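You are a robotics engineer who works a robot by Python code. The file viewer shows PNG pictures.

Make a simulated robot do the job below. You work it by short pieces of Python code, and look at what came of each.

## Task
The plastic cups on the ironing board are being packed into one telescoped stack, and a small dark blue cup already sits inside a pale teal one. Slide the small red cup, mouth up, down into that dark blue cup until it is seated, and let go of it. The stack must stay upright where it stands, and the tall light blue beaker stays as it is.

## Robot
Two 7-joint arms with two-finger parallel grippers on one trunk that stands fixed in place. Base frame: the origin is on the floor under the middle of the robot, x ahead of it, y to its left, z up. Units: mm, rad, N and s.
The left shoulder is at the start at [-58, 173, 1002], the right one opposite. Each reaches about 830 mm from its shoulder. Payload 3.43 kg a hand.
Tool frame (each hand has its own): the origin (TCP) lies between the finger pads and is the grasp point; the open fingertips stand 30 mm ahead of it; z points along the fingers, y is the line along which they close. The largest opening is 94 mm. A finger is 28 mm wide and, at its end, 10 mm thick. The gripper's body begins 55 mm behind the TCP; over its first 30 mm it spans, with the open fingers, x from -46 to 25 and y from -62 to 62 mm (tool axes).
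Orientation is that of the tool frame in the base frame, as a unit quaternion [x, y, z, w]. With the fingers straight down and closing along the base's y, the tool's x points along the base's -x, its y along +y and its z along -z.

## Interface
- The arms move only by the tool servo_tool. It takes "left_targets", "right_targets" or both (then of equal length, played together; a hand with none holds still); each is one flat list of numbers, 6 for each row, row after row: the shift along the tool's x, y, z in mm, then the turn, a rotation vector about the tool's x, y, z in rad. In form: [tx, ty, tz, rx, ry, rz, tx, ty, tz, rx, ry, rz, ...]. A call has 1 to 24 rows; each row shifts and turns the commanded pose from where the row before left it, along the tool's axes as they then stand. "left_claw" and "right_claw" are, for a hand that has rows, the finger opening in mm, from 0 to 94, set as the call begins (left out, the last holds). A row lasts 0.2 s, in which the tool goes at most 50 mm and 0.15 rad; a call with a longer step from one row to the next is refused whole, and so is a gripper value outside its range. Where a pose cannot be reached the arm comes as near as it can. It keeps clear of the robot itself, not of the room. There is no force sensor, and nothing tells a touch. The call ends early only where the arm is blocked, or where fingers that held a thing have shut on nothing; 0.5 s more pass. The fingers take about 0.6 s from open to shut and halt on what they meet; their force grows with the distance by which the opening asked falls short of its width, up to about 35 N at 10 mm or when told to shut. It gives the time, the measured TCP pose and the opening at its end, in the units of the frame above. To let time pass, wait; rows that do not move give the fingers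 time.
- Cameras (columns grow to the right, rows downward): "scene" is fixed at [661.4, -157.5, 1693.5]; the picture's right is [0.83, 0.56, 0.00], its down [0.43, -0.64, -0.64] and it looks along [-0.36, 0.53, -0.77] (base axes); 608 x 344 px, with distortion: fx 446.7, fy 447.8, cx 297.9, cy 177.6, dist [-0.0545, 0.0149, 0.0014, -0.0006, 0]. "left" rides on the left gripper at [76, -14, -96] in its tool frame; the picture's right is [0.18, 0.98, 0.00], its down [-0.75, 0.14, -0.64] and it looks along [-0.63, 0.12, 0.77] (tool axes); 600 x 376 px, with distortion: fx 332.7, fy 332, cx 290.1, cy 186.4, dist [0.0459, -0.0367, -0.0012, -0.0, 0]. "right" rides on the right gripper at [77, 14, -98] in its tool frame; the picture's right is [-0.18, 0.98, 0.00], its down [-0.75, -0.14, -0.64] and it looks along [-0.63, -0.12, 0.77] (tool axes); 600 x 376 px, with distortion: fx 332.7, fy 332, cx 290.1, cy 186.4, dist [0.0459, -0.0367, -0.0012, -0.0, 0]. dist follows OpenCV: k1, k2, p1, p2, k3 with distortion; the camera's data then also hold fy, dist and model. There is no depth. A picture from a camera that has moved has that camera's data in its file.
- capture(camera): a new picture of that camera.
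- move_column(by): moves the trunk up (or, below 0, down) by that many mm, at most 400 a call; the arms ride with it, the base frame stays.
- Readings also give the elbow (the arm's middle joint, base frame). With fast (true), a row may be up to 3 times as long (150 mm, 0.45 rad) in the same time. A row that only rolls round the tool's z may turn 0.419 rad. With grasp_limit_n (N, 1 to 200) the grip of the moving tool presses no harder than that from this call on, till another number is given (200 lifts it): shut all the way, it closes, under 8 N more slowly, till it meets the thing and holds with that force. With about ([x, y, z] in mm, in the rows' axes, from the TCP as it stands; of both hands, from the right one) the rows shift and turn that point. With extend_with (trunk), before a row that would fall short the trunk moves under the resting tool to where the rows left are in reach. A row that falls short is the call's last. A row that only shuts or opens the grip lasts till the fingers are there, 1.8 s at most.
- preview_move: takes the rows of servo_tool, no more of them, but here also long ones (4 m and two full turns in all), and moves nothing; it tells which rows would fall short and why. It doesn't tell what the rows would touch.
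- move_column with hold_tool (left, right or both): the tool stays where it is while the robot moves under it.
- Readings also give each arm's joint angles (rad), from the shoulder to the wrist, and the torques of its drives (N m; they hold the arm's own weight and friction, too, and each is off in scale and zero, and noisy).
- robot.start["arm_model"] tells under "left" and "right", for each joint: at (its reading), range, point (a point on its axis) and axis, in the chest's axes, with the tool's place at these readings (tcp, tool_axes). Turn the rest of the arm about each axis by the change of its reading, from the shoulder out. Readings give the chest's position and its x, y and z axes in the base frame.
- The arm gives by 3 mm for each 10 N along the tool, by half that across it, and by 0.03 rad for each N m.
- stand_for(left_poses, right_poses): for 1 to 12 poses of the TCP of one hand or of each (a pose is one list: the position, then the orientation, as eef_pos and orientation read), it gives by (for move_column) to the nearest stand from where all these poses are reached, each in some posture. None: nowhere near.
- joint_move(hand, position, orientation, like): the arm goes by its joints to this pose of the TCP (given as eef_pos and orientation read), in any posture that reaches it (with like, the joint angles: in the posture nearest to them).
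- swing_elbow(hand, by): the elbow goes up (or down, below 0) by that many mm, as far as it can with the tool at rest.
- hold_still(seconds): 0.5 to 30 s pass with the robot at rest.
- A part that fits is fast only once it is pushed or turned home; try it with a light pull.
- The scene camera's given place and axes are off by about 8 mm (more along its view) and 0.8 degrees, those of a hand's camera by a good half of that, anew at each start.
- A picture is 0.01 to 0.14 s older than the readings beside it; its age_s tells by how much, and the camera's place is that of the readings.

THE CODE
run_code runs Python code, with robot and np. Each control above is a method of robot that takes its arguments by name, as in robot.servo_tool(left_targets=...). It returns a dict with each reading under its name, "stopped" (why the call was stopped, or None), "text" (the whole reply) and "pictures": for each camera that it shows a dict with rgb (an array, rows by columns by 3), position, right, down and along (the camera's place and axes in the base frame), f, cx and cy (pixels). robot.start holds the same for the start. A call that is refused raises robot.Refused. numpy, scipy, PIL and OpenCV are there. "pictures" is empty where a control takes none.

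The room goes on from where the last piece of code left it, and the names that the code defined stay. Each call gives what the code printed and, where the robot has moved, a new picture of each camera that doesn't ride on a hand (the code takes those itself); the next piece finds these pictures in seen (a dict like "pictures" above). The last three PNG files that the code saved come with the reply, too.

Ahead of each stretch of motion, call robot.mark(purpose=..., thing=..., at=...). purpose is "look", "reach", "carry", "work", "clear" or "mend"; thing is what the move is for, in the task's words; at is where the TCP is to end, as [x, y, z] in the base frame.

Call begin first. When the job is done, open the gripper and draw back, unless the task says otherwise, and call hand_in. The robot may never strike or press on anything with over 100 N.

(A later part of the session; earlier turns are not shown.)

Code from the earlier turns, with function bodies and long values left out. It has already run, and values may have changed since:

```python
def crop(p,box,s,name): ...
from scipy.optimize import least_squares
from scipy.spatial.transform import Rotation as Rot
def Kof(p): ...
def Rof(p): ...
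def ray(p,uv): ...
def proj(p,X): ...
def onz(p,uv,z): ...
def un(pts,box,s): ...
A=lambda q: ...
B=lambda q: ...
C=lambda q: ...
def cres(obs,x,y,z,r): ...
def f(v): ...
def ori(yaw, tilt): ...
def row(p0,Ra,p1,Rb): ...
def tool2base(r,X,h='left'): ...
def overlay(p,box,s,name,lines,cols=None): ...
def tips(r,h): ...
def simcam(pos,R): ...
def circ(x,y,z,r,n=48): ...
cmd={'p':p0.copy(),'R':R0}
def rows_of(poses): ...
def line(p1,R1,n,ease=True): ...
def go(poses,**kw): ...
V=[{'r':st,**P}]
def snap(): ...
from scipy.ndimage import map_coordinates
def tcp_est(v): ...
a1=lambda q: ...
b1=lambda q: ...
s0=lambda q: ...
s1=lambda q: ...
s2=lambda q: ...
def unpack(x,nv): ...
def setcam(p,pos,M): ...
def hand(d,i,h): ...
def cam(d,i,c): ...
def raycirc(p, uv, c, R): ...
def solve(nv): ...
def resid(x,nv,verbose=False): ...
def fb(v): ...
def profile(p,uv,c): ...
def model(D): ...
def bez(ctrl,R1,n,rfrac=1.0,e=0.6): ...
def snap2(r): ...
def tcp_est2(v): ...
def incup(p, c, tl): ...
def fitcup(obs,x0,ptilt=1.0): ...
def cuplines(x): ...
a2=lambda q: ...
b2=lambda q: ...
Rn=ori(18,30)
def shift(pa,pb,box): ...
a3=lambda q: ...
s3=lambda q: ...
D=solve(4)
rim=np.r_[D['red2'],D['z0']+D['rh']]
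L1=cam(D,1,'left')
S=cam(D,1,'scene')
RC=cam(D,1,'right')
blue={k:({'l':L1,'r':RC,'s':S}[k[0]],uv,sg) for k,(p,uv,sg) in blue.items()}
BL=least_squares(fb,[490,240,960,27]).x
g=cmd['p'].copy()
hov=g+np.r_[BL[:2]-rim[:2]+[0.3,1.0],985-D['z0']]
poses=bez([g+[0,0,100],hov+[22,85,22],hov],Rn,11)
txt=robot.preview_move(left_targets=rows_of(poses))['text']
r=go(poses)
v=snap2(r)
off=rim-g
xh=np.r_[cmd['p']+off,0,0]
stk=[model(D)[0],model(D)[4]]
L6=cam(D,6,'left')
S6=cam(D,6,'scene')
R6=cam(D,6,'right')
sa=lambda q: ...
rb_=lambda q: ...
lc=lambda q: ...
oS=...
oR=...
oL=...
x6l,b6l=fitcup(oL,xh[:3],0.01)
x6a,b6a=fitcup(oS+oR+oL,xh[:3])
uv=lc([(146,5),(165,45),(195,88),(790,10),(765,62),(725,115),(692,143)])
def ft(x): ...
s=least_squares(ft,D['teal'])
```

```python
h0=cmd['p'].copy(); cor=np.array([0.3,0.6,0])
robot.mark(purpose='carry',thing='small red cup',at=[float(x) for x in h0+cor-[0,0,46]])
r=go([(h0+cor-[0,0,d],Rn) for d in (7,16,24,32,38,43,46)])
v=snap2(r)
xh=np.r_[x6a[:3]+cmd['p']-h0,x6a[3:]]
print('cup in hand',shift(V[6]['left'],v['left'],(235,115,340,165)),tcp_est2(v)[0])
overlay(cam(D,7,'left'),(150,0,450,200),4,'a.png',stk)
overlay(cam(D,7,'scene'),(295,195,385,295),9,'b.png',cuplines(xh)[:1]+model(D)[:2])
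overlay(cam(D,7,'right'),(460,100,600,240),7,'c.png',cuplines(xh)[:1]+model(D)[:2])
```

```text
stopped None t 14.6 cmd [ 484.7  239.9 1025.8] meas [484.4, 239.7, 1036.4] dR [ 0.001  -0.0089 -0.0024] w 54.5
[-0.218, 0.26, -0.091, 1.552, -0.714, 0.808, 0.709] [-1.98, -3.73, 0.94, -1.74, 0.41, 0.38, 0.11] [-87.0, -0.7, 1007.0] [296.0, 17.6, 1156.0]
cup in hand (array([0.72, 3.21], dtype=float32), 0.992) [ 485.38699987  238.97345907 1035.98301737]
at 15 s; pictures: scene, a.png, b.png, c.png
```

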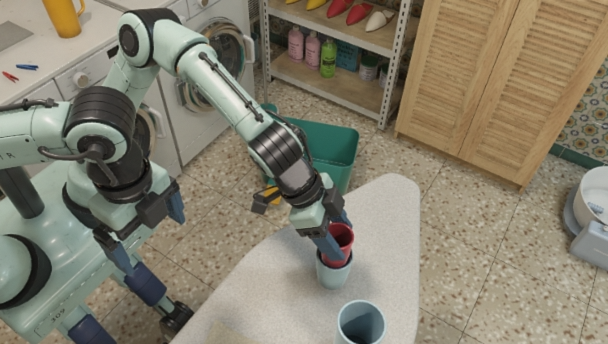

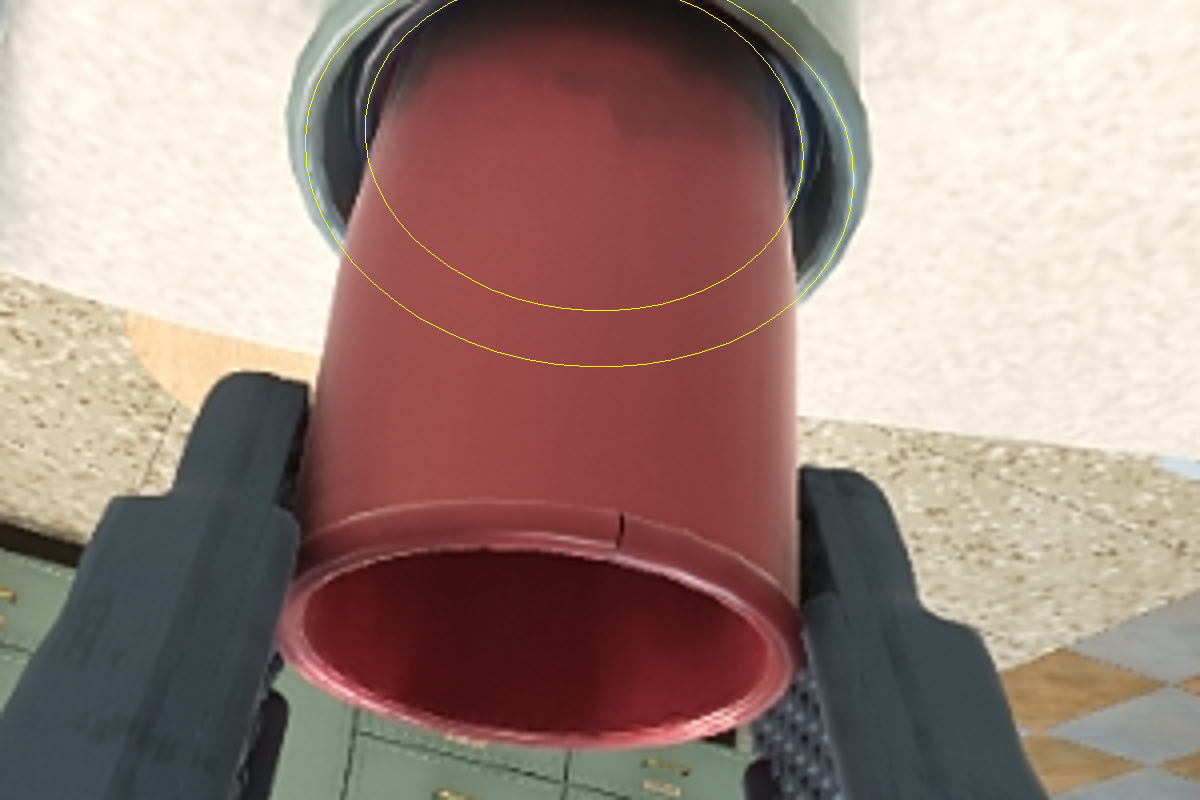

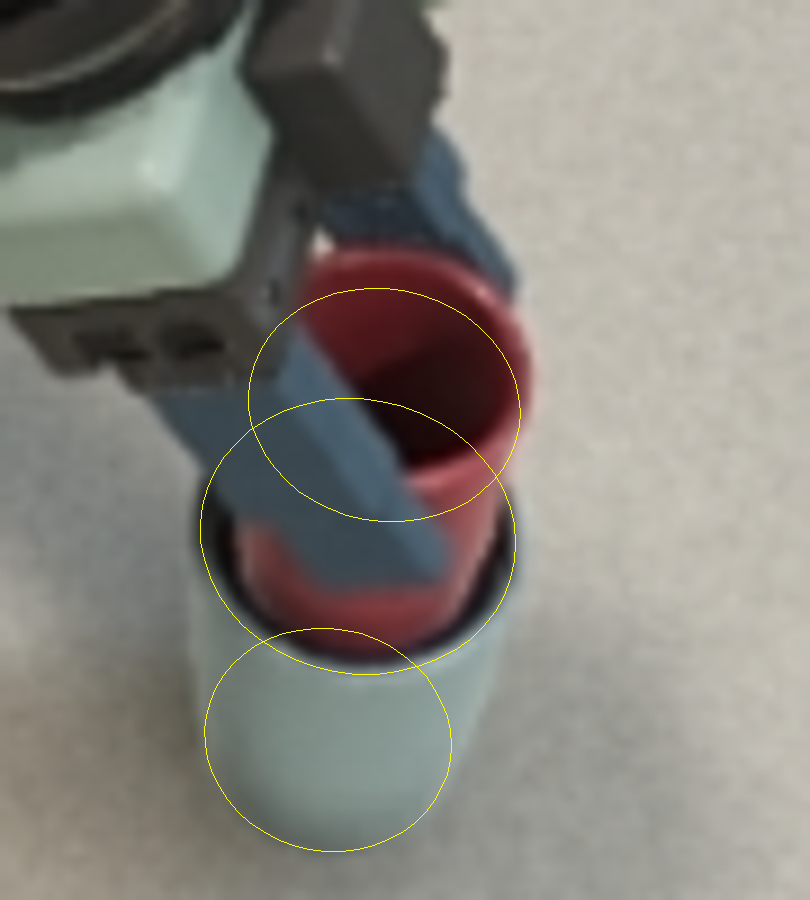

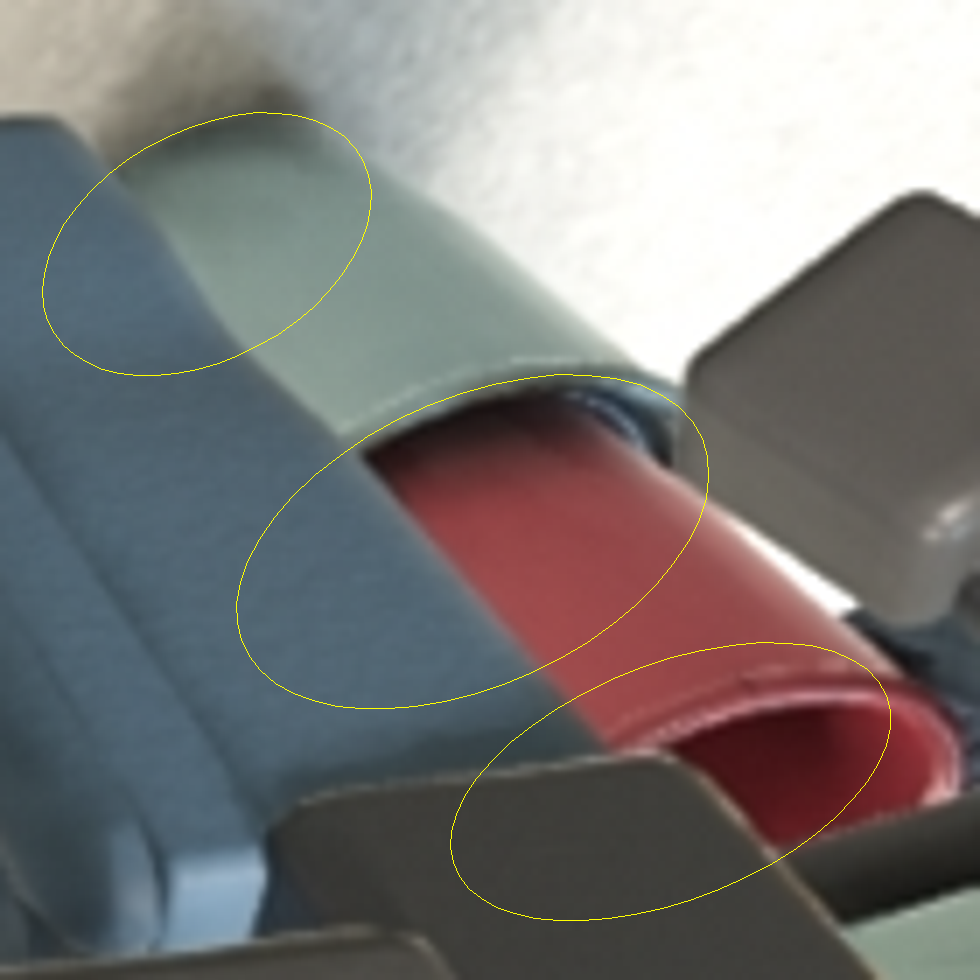

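```python
V[7]['est']=tcp_est2(V[7])
def avg(c,n=10):
    ps=[robot.capture(camera=c)['pictures'][c] for _ in range(n)]; p=dict(ps[0]); p['f32']=np.mean([q['rgb'] for q in ps],axis=0); p['rgb']=p['f32'].round().astype(np.uint8); return p
def gam(p,g=0.5):
    q=dict(p); q['rgb']=(255*(p.get('f32',p['rgb'])/255.)**g).astype(np.uint8); return q
pl=avg('left'); ps=avg('scene'); pr=avg('right')
crop(gam(pl),(215,0,375,85),8,'a.png'); crop(gam(ps),(310,215,362,280),15,'b.png'); crop(gam(pr),(505,140,600,230),10,'c.png')
```

```text
at 15 s; pictures: a.png, b.png, c.png
```

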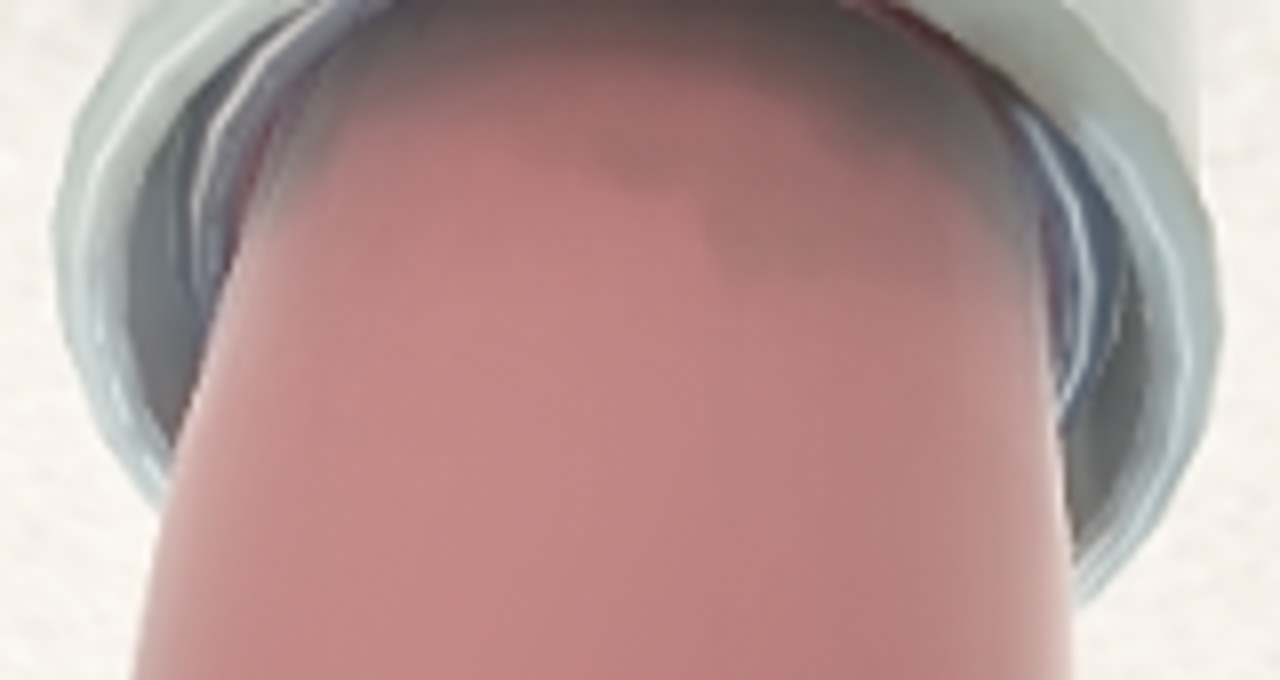

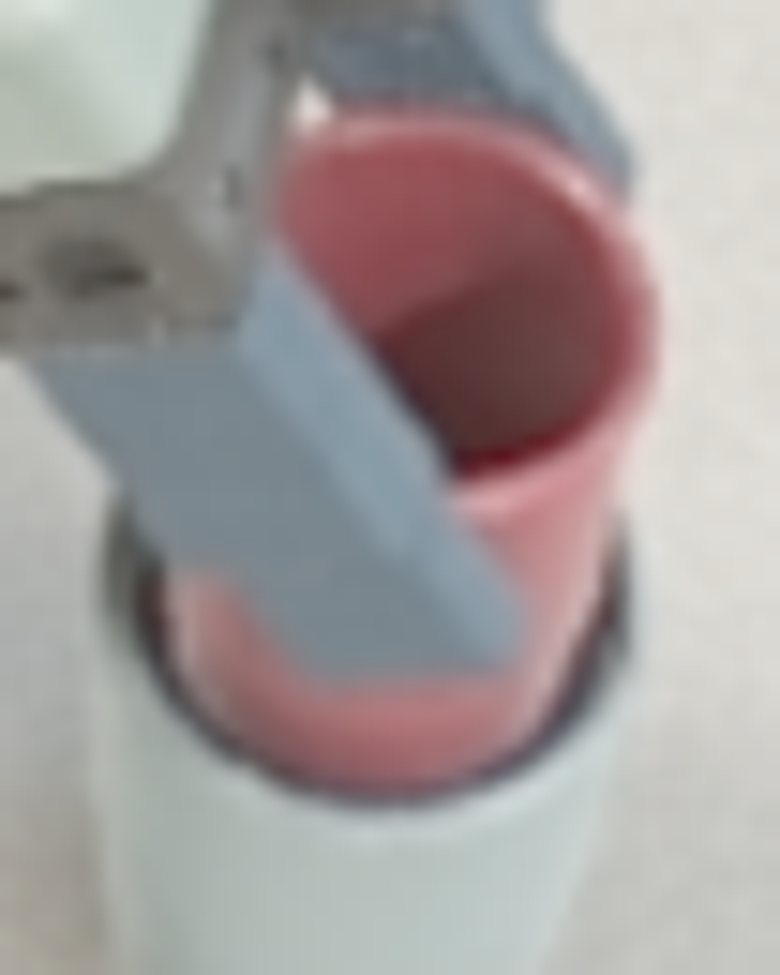

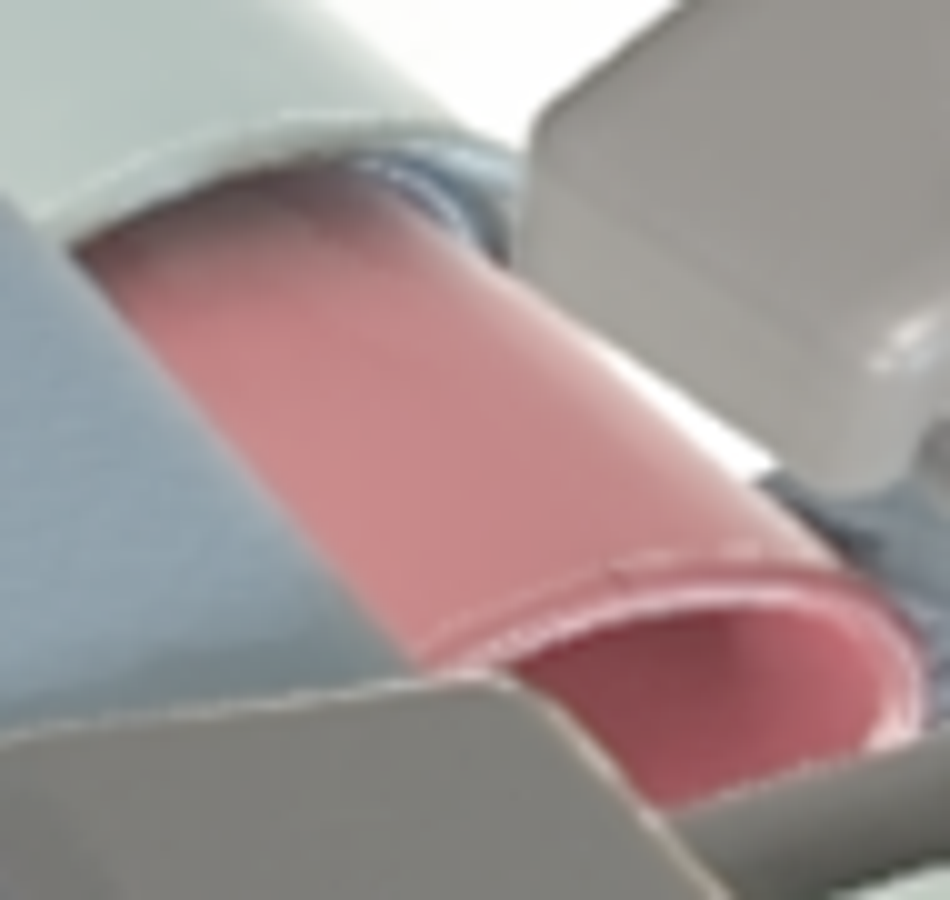

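```python
L7=cam(D,7,'left'); S7=cam(D,7,'scene'); R7=cam(D,7,'right')
def rededge(p,pts,dirs,half=3.0):
    # refine points to the strongest change of brightness along dirs
    im=p['f32'] if 'f32' in p else p['rgb'].astype(float); Y=im@[0.3,0.59,0.11]; out=[]
    t=np.arange(-half,half+.01,0.1)
    for q,d in zip(pts,dirs):
        d=np.array(d,float)/np.linalg.norm(d); u=q+t[:,None]*d
        y=map_coordinates(Y,[u[:,1],u[:,0]],order=3,mode='nearest'); out.append(u[np.argmax(abs(np.gradient(y)))])
    return np.array(out)
l4=lambda q:un(q,(150,0),4); l8=lambda q:un(q,(215,0),8)
side=rededge(pl,l4([(335,285),(327,320),(320,360),(797,320),(799,360),(799,400),(799,450)]),[(1,0)]*7,2)
inn=rededge(pl,l4([(305,610),(335,580),(400,556),(490,548),(590,555),(680,582),(745,622),(768,665)]),[(1,0.3),(1,1),(.3,1),(0,1),(-.2,1),(-.4,1),(-1,1),(1,0)],2)
out=l4([(300,677),(370,713),(470,738),(590,748),(700,737),(770,708),(795,675),(280,645)])
s15=lambda q:un(q,(310,215),15)
x7,b7=fitcup([(L7,'side',side),(L7,'in',inn),(L7,'out',out),(L7,'side',l8([(178,450),(210,350),(243,240),(1042,250),(1052,370),(1064,480)])),(S7,'out',s15([(420,102),(540,130),(635,220),(660,310),(640,395)]))],[491,240,1030])
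hl=l8([(305,12),(255,55),(213,122),(197,200),(203,270),(1030,130),(1075,215),(1088,305),(1070,390)])
def fbl(x):
    s,rg=raycirc(L7,hl,np.r_[x[:2],BL[2]+1.5],x[2]); return s/rg*L7['f']
s=least_squares(fbl,[490,240,27]); print('blue highlight',s.x.round(1),s.fun.round(1))
to=l8([(105,70),(72,135),(52,225),(62,330),(100,430),(150,505),(1175,140),(1210,230),(1224,330),(1208,430),(1165,520),(1100,600)])
def ft(x):
    s,rg=raycirc(L7,to,np.r_[x,D['z0']+D['th']],D['tR']); return (s-D['ta'])/rg*L7['f']
s=least_squares(ft,D['teal']); print('teal',s.x.round(1),s.fun.round(1))
# red wall's profile from the close view in free air
q=incup(L6,x6l[:3],x6l[3:]); 
for pts in ([(228,20),(215,55),(200,105),(190,145),(178,190),(166,230),(152,275),(138,320),(125,370),(114,420),(104,470)],[(655,20),(672,55),(680,110),(685,170),(689,215),(693,260),(697,310),(700,360),(701,420),(701,480),(701,550)]):
    uv=rededge(L6,lc(pts),[(1,0)]*len(pts),1.5); dd=ray(q,uv); oo=q['position']; t=((-oo[:2])@dd[:,:2].T)/(dd[:,:2]**2).sum(1); X=oo+dd*t[:,None]
    print(np.c_[X[:,2]+D['rh'],np.hypot(*X[:,:2].T)].round(1).tolist())
crop(gam(V[1]['left'],0.7),(48,28,160,120),11,'a.png')
```

```text
rim [ 490.9  240.4 1029.5] tilt deg [-0.8  0.5] base [490.2 239.4 950.3] sd [0.294 0.155 0.171 0.003 0.004]
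[-0.3 -0.2 -0.1 -0.4 -0.4 -0.4 -0.3 -0.1 -0.2  0.   0.2  0.1  0.  -0.1
  0.8  0.9  0.6  0.  -0.2  0.  -0.3 -1.7 -1.2  0.1  0.2  0.4  0.8  0.7
  0.4  0.3  0.7  0.4 -0.1 -0.8 -0.   0. ]
blue highlight [491.2 239.5  27.1] [ 0.   0.5  0.5 -0.1 -0.7 -0.7 -0.1  0.2  0.4]
teal [491.6 239.9] [0.7 1.1 1.5 1.5 1.5 1.5 0.4 0.6 1.2 1.6 1.8 2.2]
[[-1.1, 22.8], [3.8, 23.5], [10.4, 24.1], [15.5, 24.5], [21.3, 25.2], [26.3, 25.8], [31.6, 26.2], [36.9, 26.7], [42.5, 26.8], [47.9, 27.0], [53.2, 27.1]]
[[-8.9, 20.8], [-3.9, 22.4], [3.4, 23.3], [11.0, 23.9], [16.6, 24.5], [22.1, 25.0], [28.0, 25.6], [33.8, 26.3], [40.5, 26.5], [46.9, 26.7], [54.3, 26.9]]
at 15 s; pictures: a.png
```

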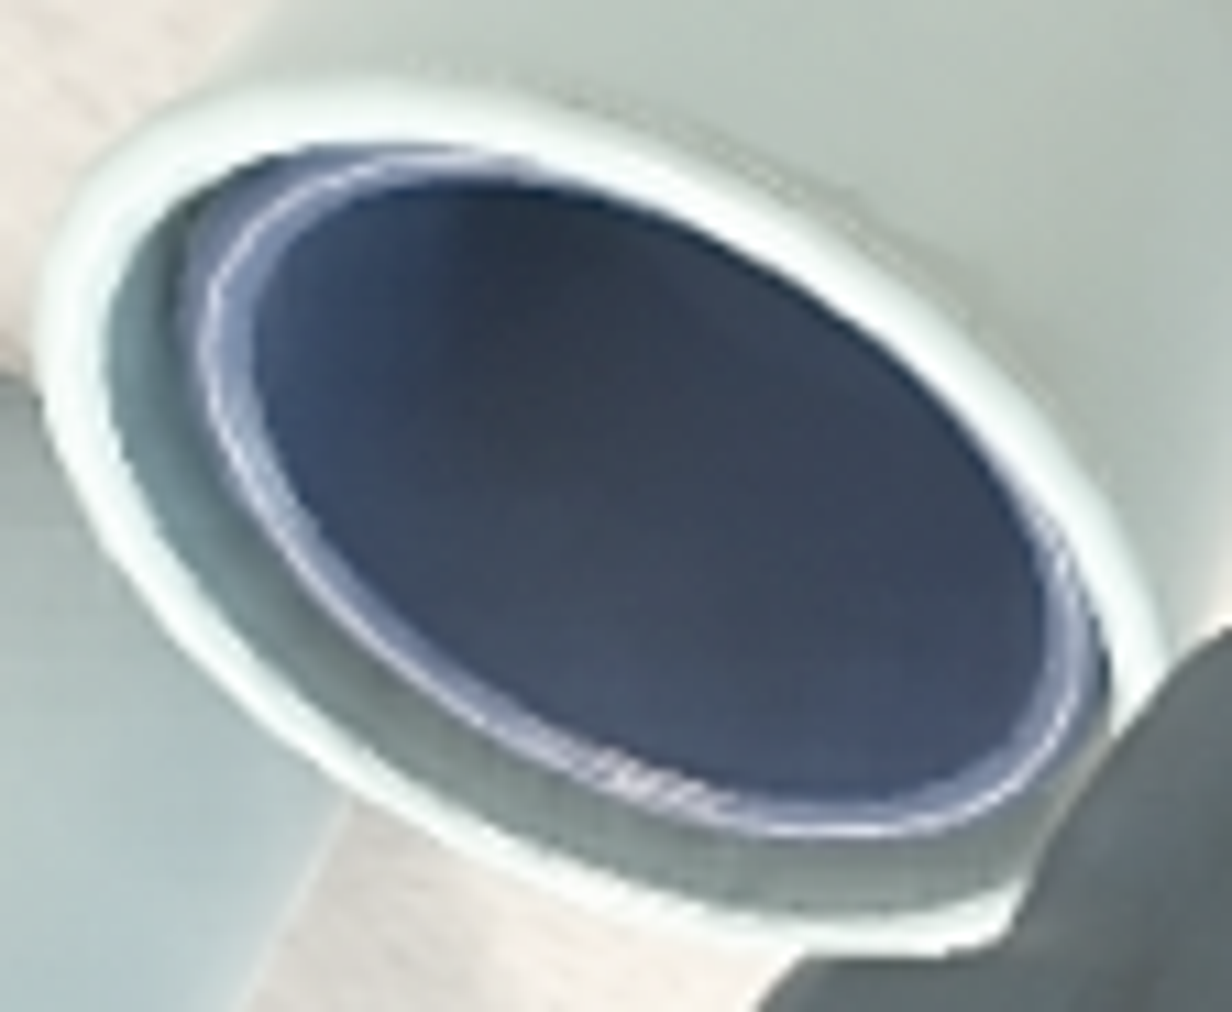

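```python
c0=cmd['p'].copy(); c1=c0+[0,0,9.5]
end=c1-Rn.apply([0,0,100])+Rot.from_euler('z',18,degrees=True).apply([-25,0,0])
robot.mark(purpose='clear',thing='small red cup',at=[float(x) for x in end])
r=go([(c1,Rn)])
r=go([(c1,Rn)],left_claw=84)
v=snap2(r)
crop(v['left'],(0,0,600,376),2,'a.png')
overlay(cam(D,8,'scene'),(295,195,385,295),9,'b.png',cuplines(x7)[:1]+model(D)[:2])
print(end,robot.preview_move(left_targets=rows_of([(end,Rn)]))['text'])
```

```text
stopped None t 15.8 cmd [ 484.7  239.9 1035.3] meas [484.9, 239.4, 1038.0] dR [-0.0014  0.0035 -0.0006] w 54.5
[-0.218, 0.262, -0.087, 1.536, -0.7, 0.833, 0.696] [-3.82, -8.51, 4.13, -10.01, -0.12, -0.3, -0.11] [-86.7, -0.8, 1007.0] [296.7, 17.8, 1156.0]
stopped None t 16.8 cmd [ 484.7  239.9 1035.3] meas [485.0, 239.3, 1038.0] dR [-0.0014  0.0035 -0.0006] w 84.3
[-0.218, 0.262, -0.087, 1.536, -0.7, 0.831, 0.696] [-3.37, -7.9, 3.52, -8.72, -0.2, -0.41, -0.02] [-86.7, -0.8, 1007.0] [296.7, 17.8, 1156.0]
[ 413.37632831  216.71342553 1121.90844096] every row is in reach
at 17 s; pictures: scene, a.png, b.png
```

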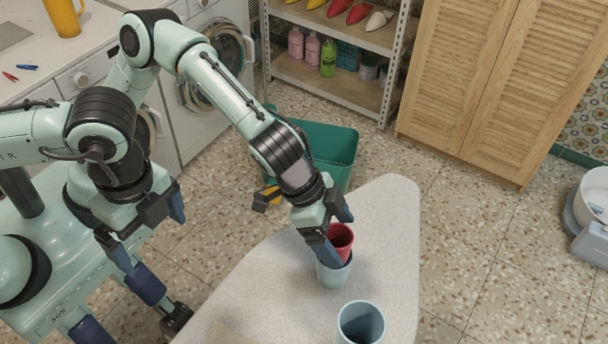

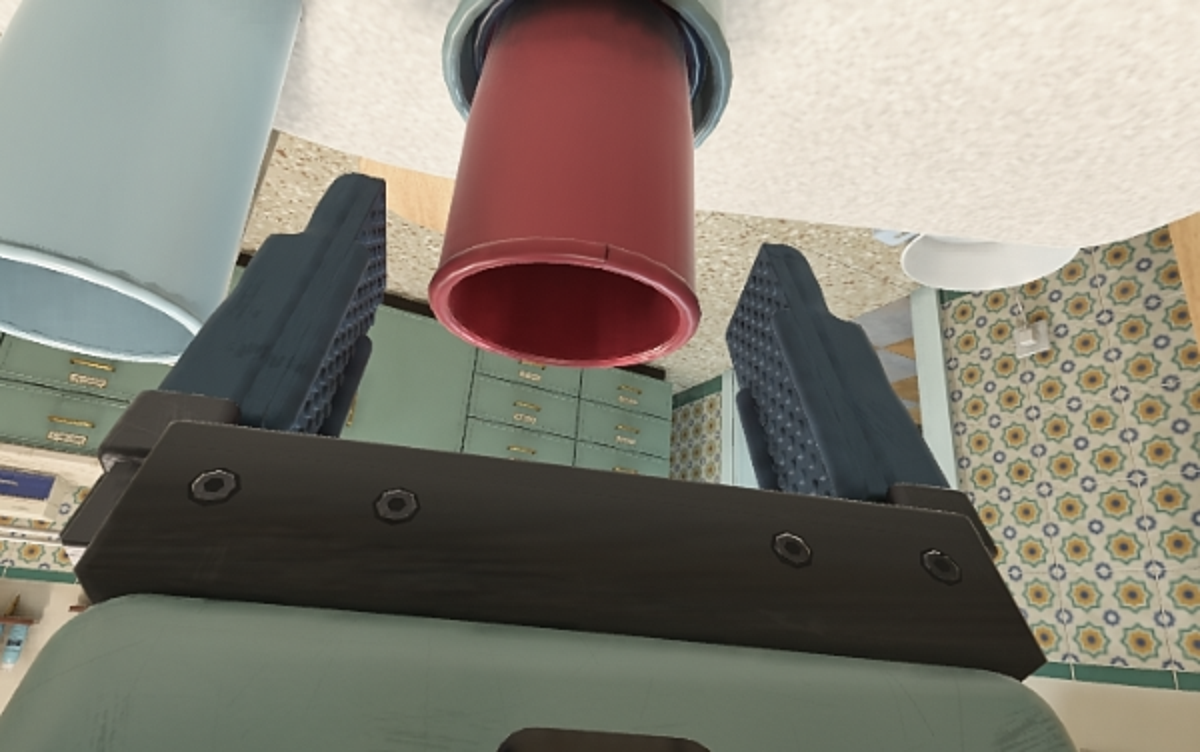

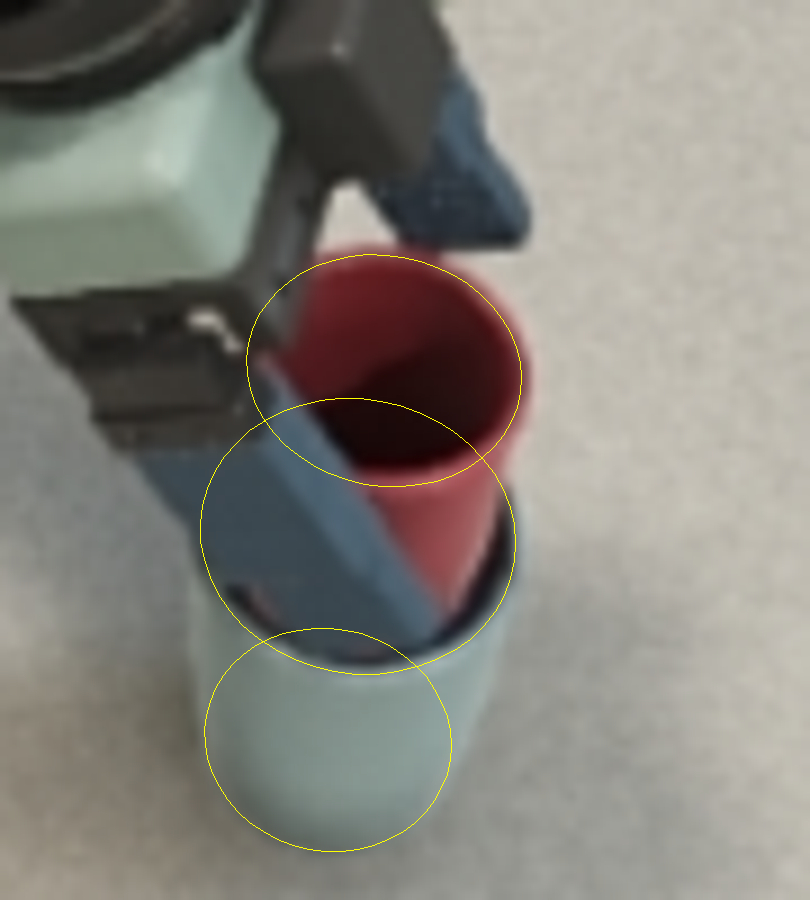

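```python
end=np.array([405,228,1125.])
robot.mark(purpose='clear',thing='small red cup',at=[float(x) for x in end])
poses=bez([c1-Rn.apply([0,0,75]),end],Rn,6)
assert 'every row' in robot.preview_move(left_targets=rows_of(poses))['text']
r=go(poses)
v=snap2(r)
crop(v['left'],(0,0,600,376),2,'a.png')
overlay(cam(D,9,'scene'),(295,205,400,344),7,'b.png',cuplines(x7)[:1]+model(D)[:2])
overlay(cam(D,9,'right'),(460,100,600,240),7,'c.png',cuplines(x7)[:1]+model(D)[:2])
print('beaker',shift(V[0]['scene'],v['scene'],(334,296,390,343)),'teal base',shift(V[0]['scene'],v['scene'],(314,272,350,292)))
```

```text
stopped None t 18.5 cmd [ 405.  228. 1125.] meas [405.2, 228.3, 1127.1] dR [ 0.0011 -0.0006  0.    ] w 84.3
[-0.323, -0.005, -0.024, 1.642, -0.716, 1.058, 0.724] [-2.41, -5.14, 4.22, -9.62, -0.13, -0.26, -0.13] [-86.7, -0.8, 1007.0] [296.6, 17.8, 1156.0]
beaker (array([0.04, 0.09], dtype=float32), 0.998) teal base (array([-3.68, 11.28], dtype=float32), 0.772)
at 18 s; pictures: scene, a.png, b.png, c.png
```

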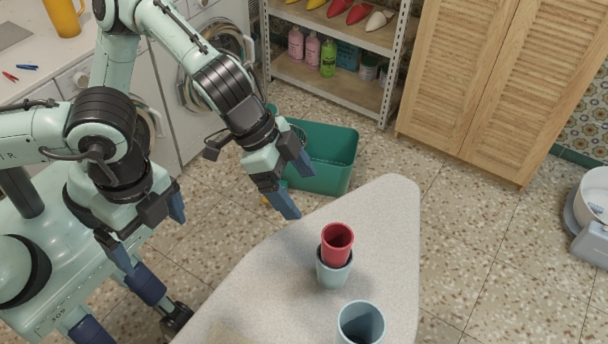

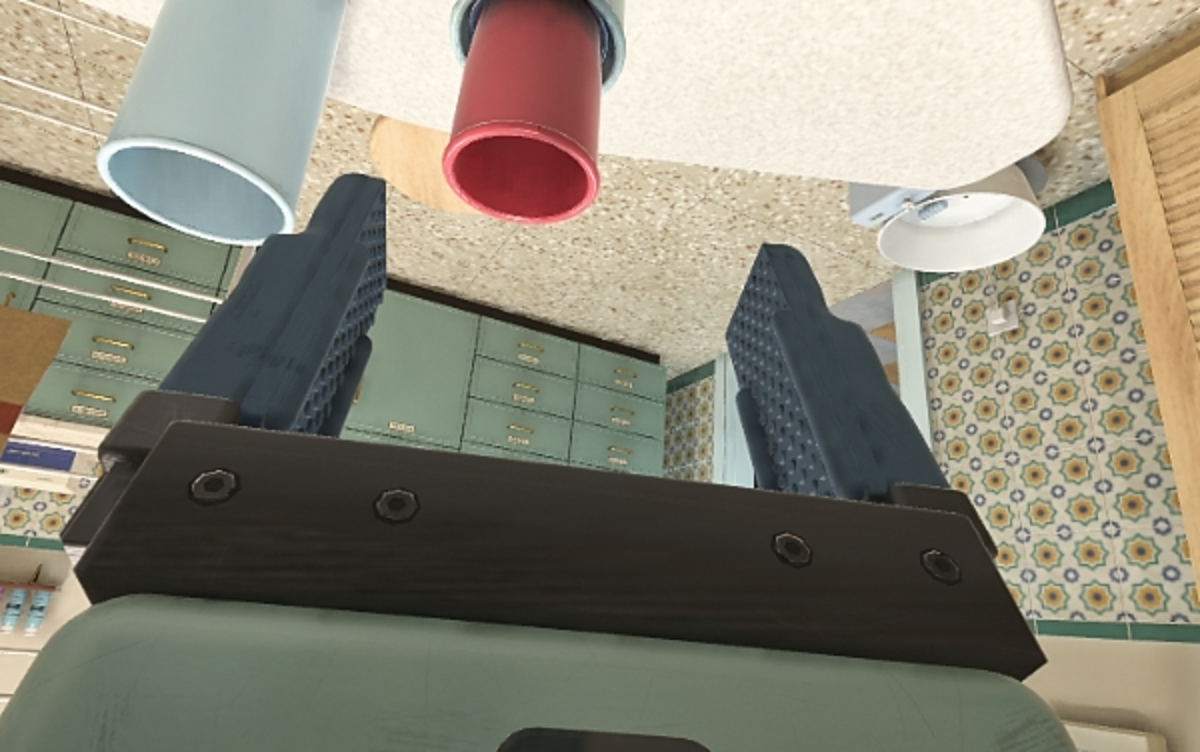

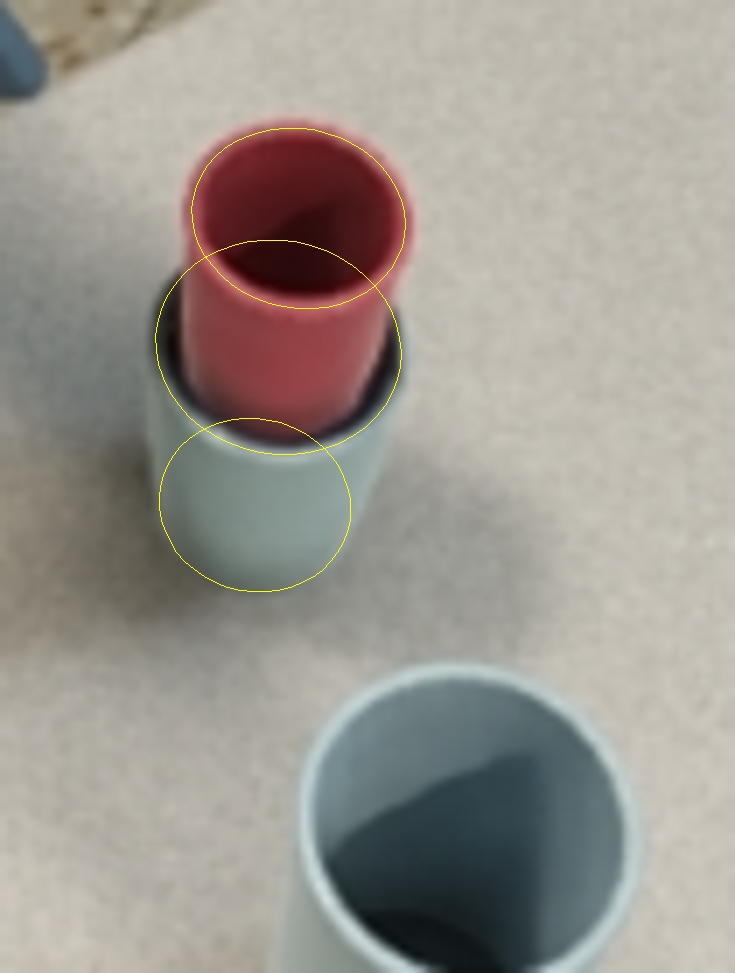

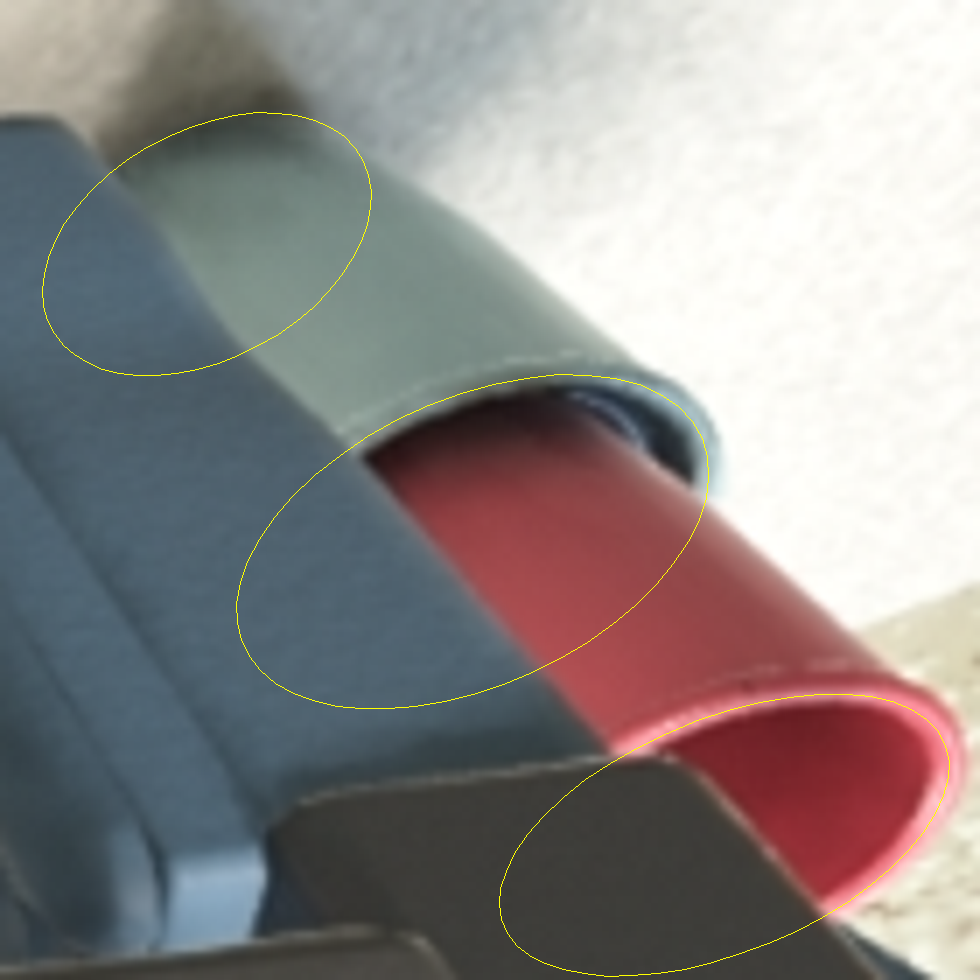

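Request:
hand_in()

```text
Handed in.
```

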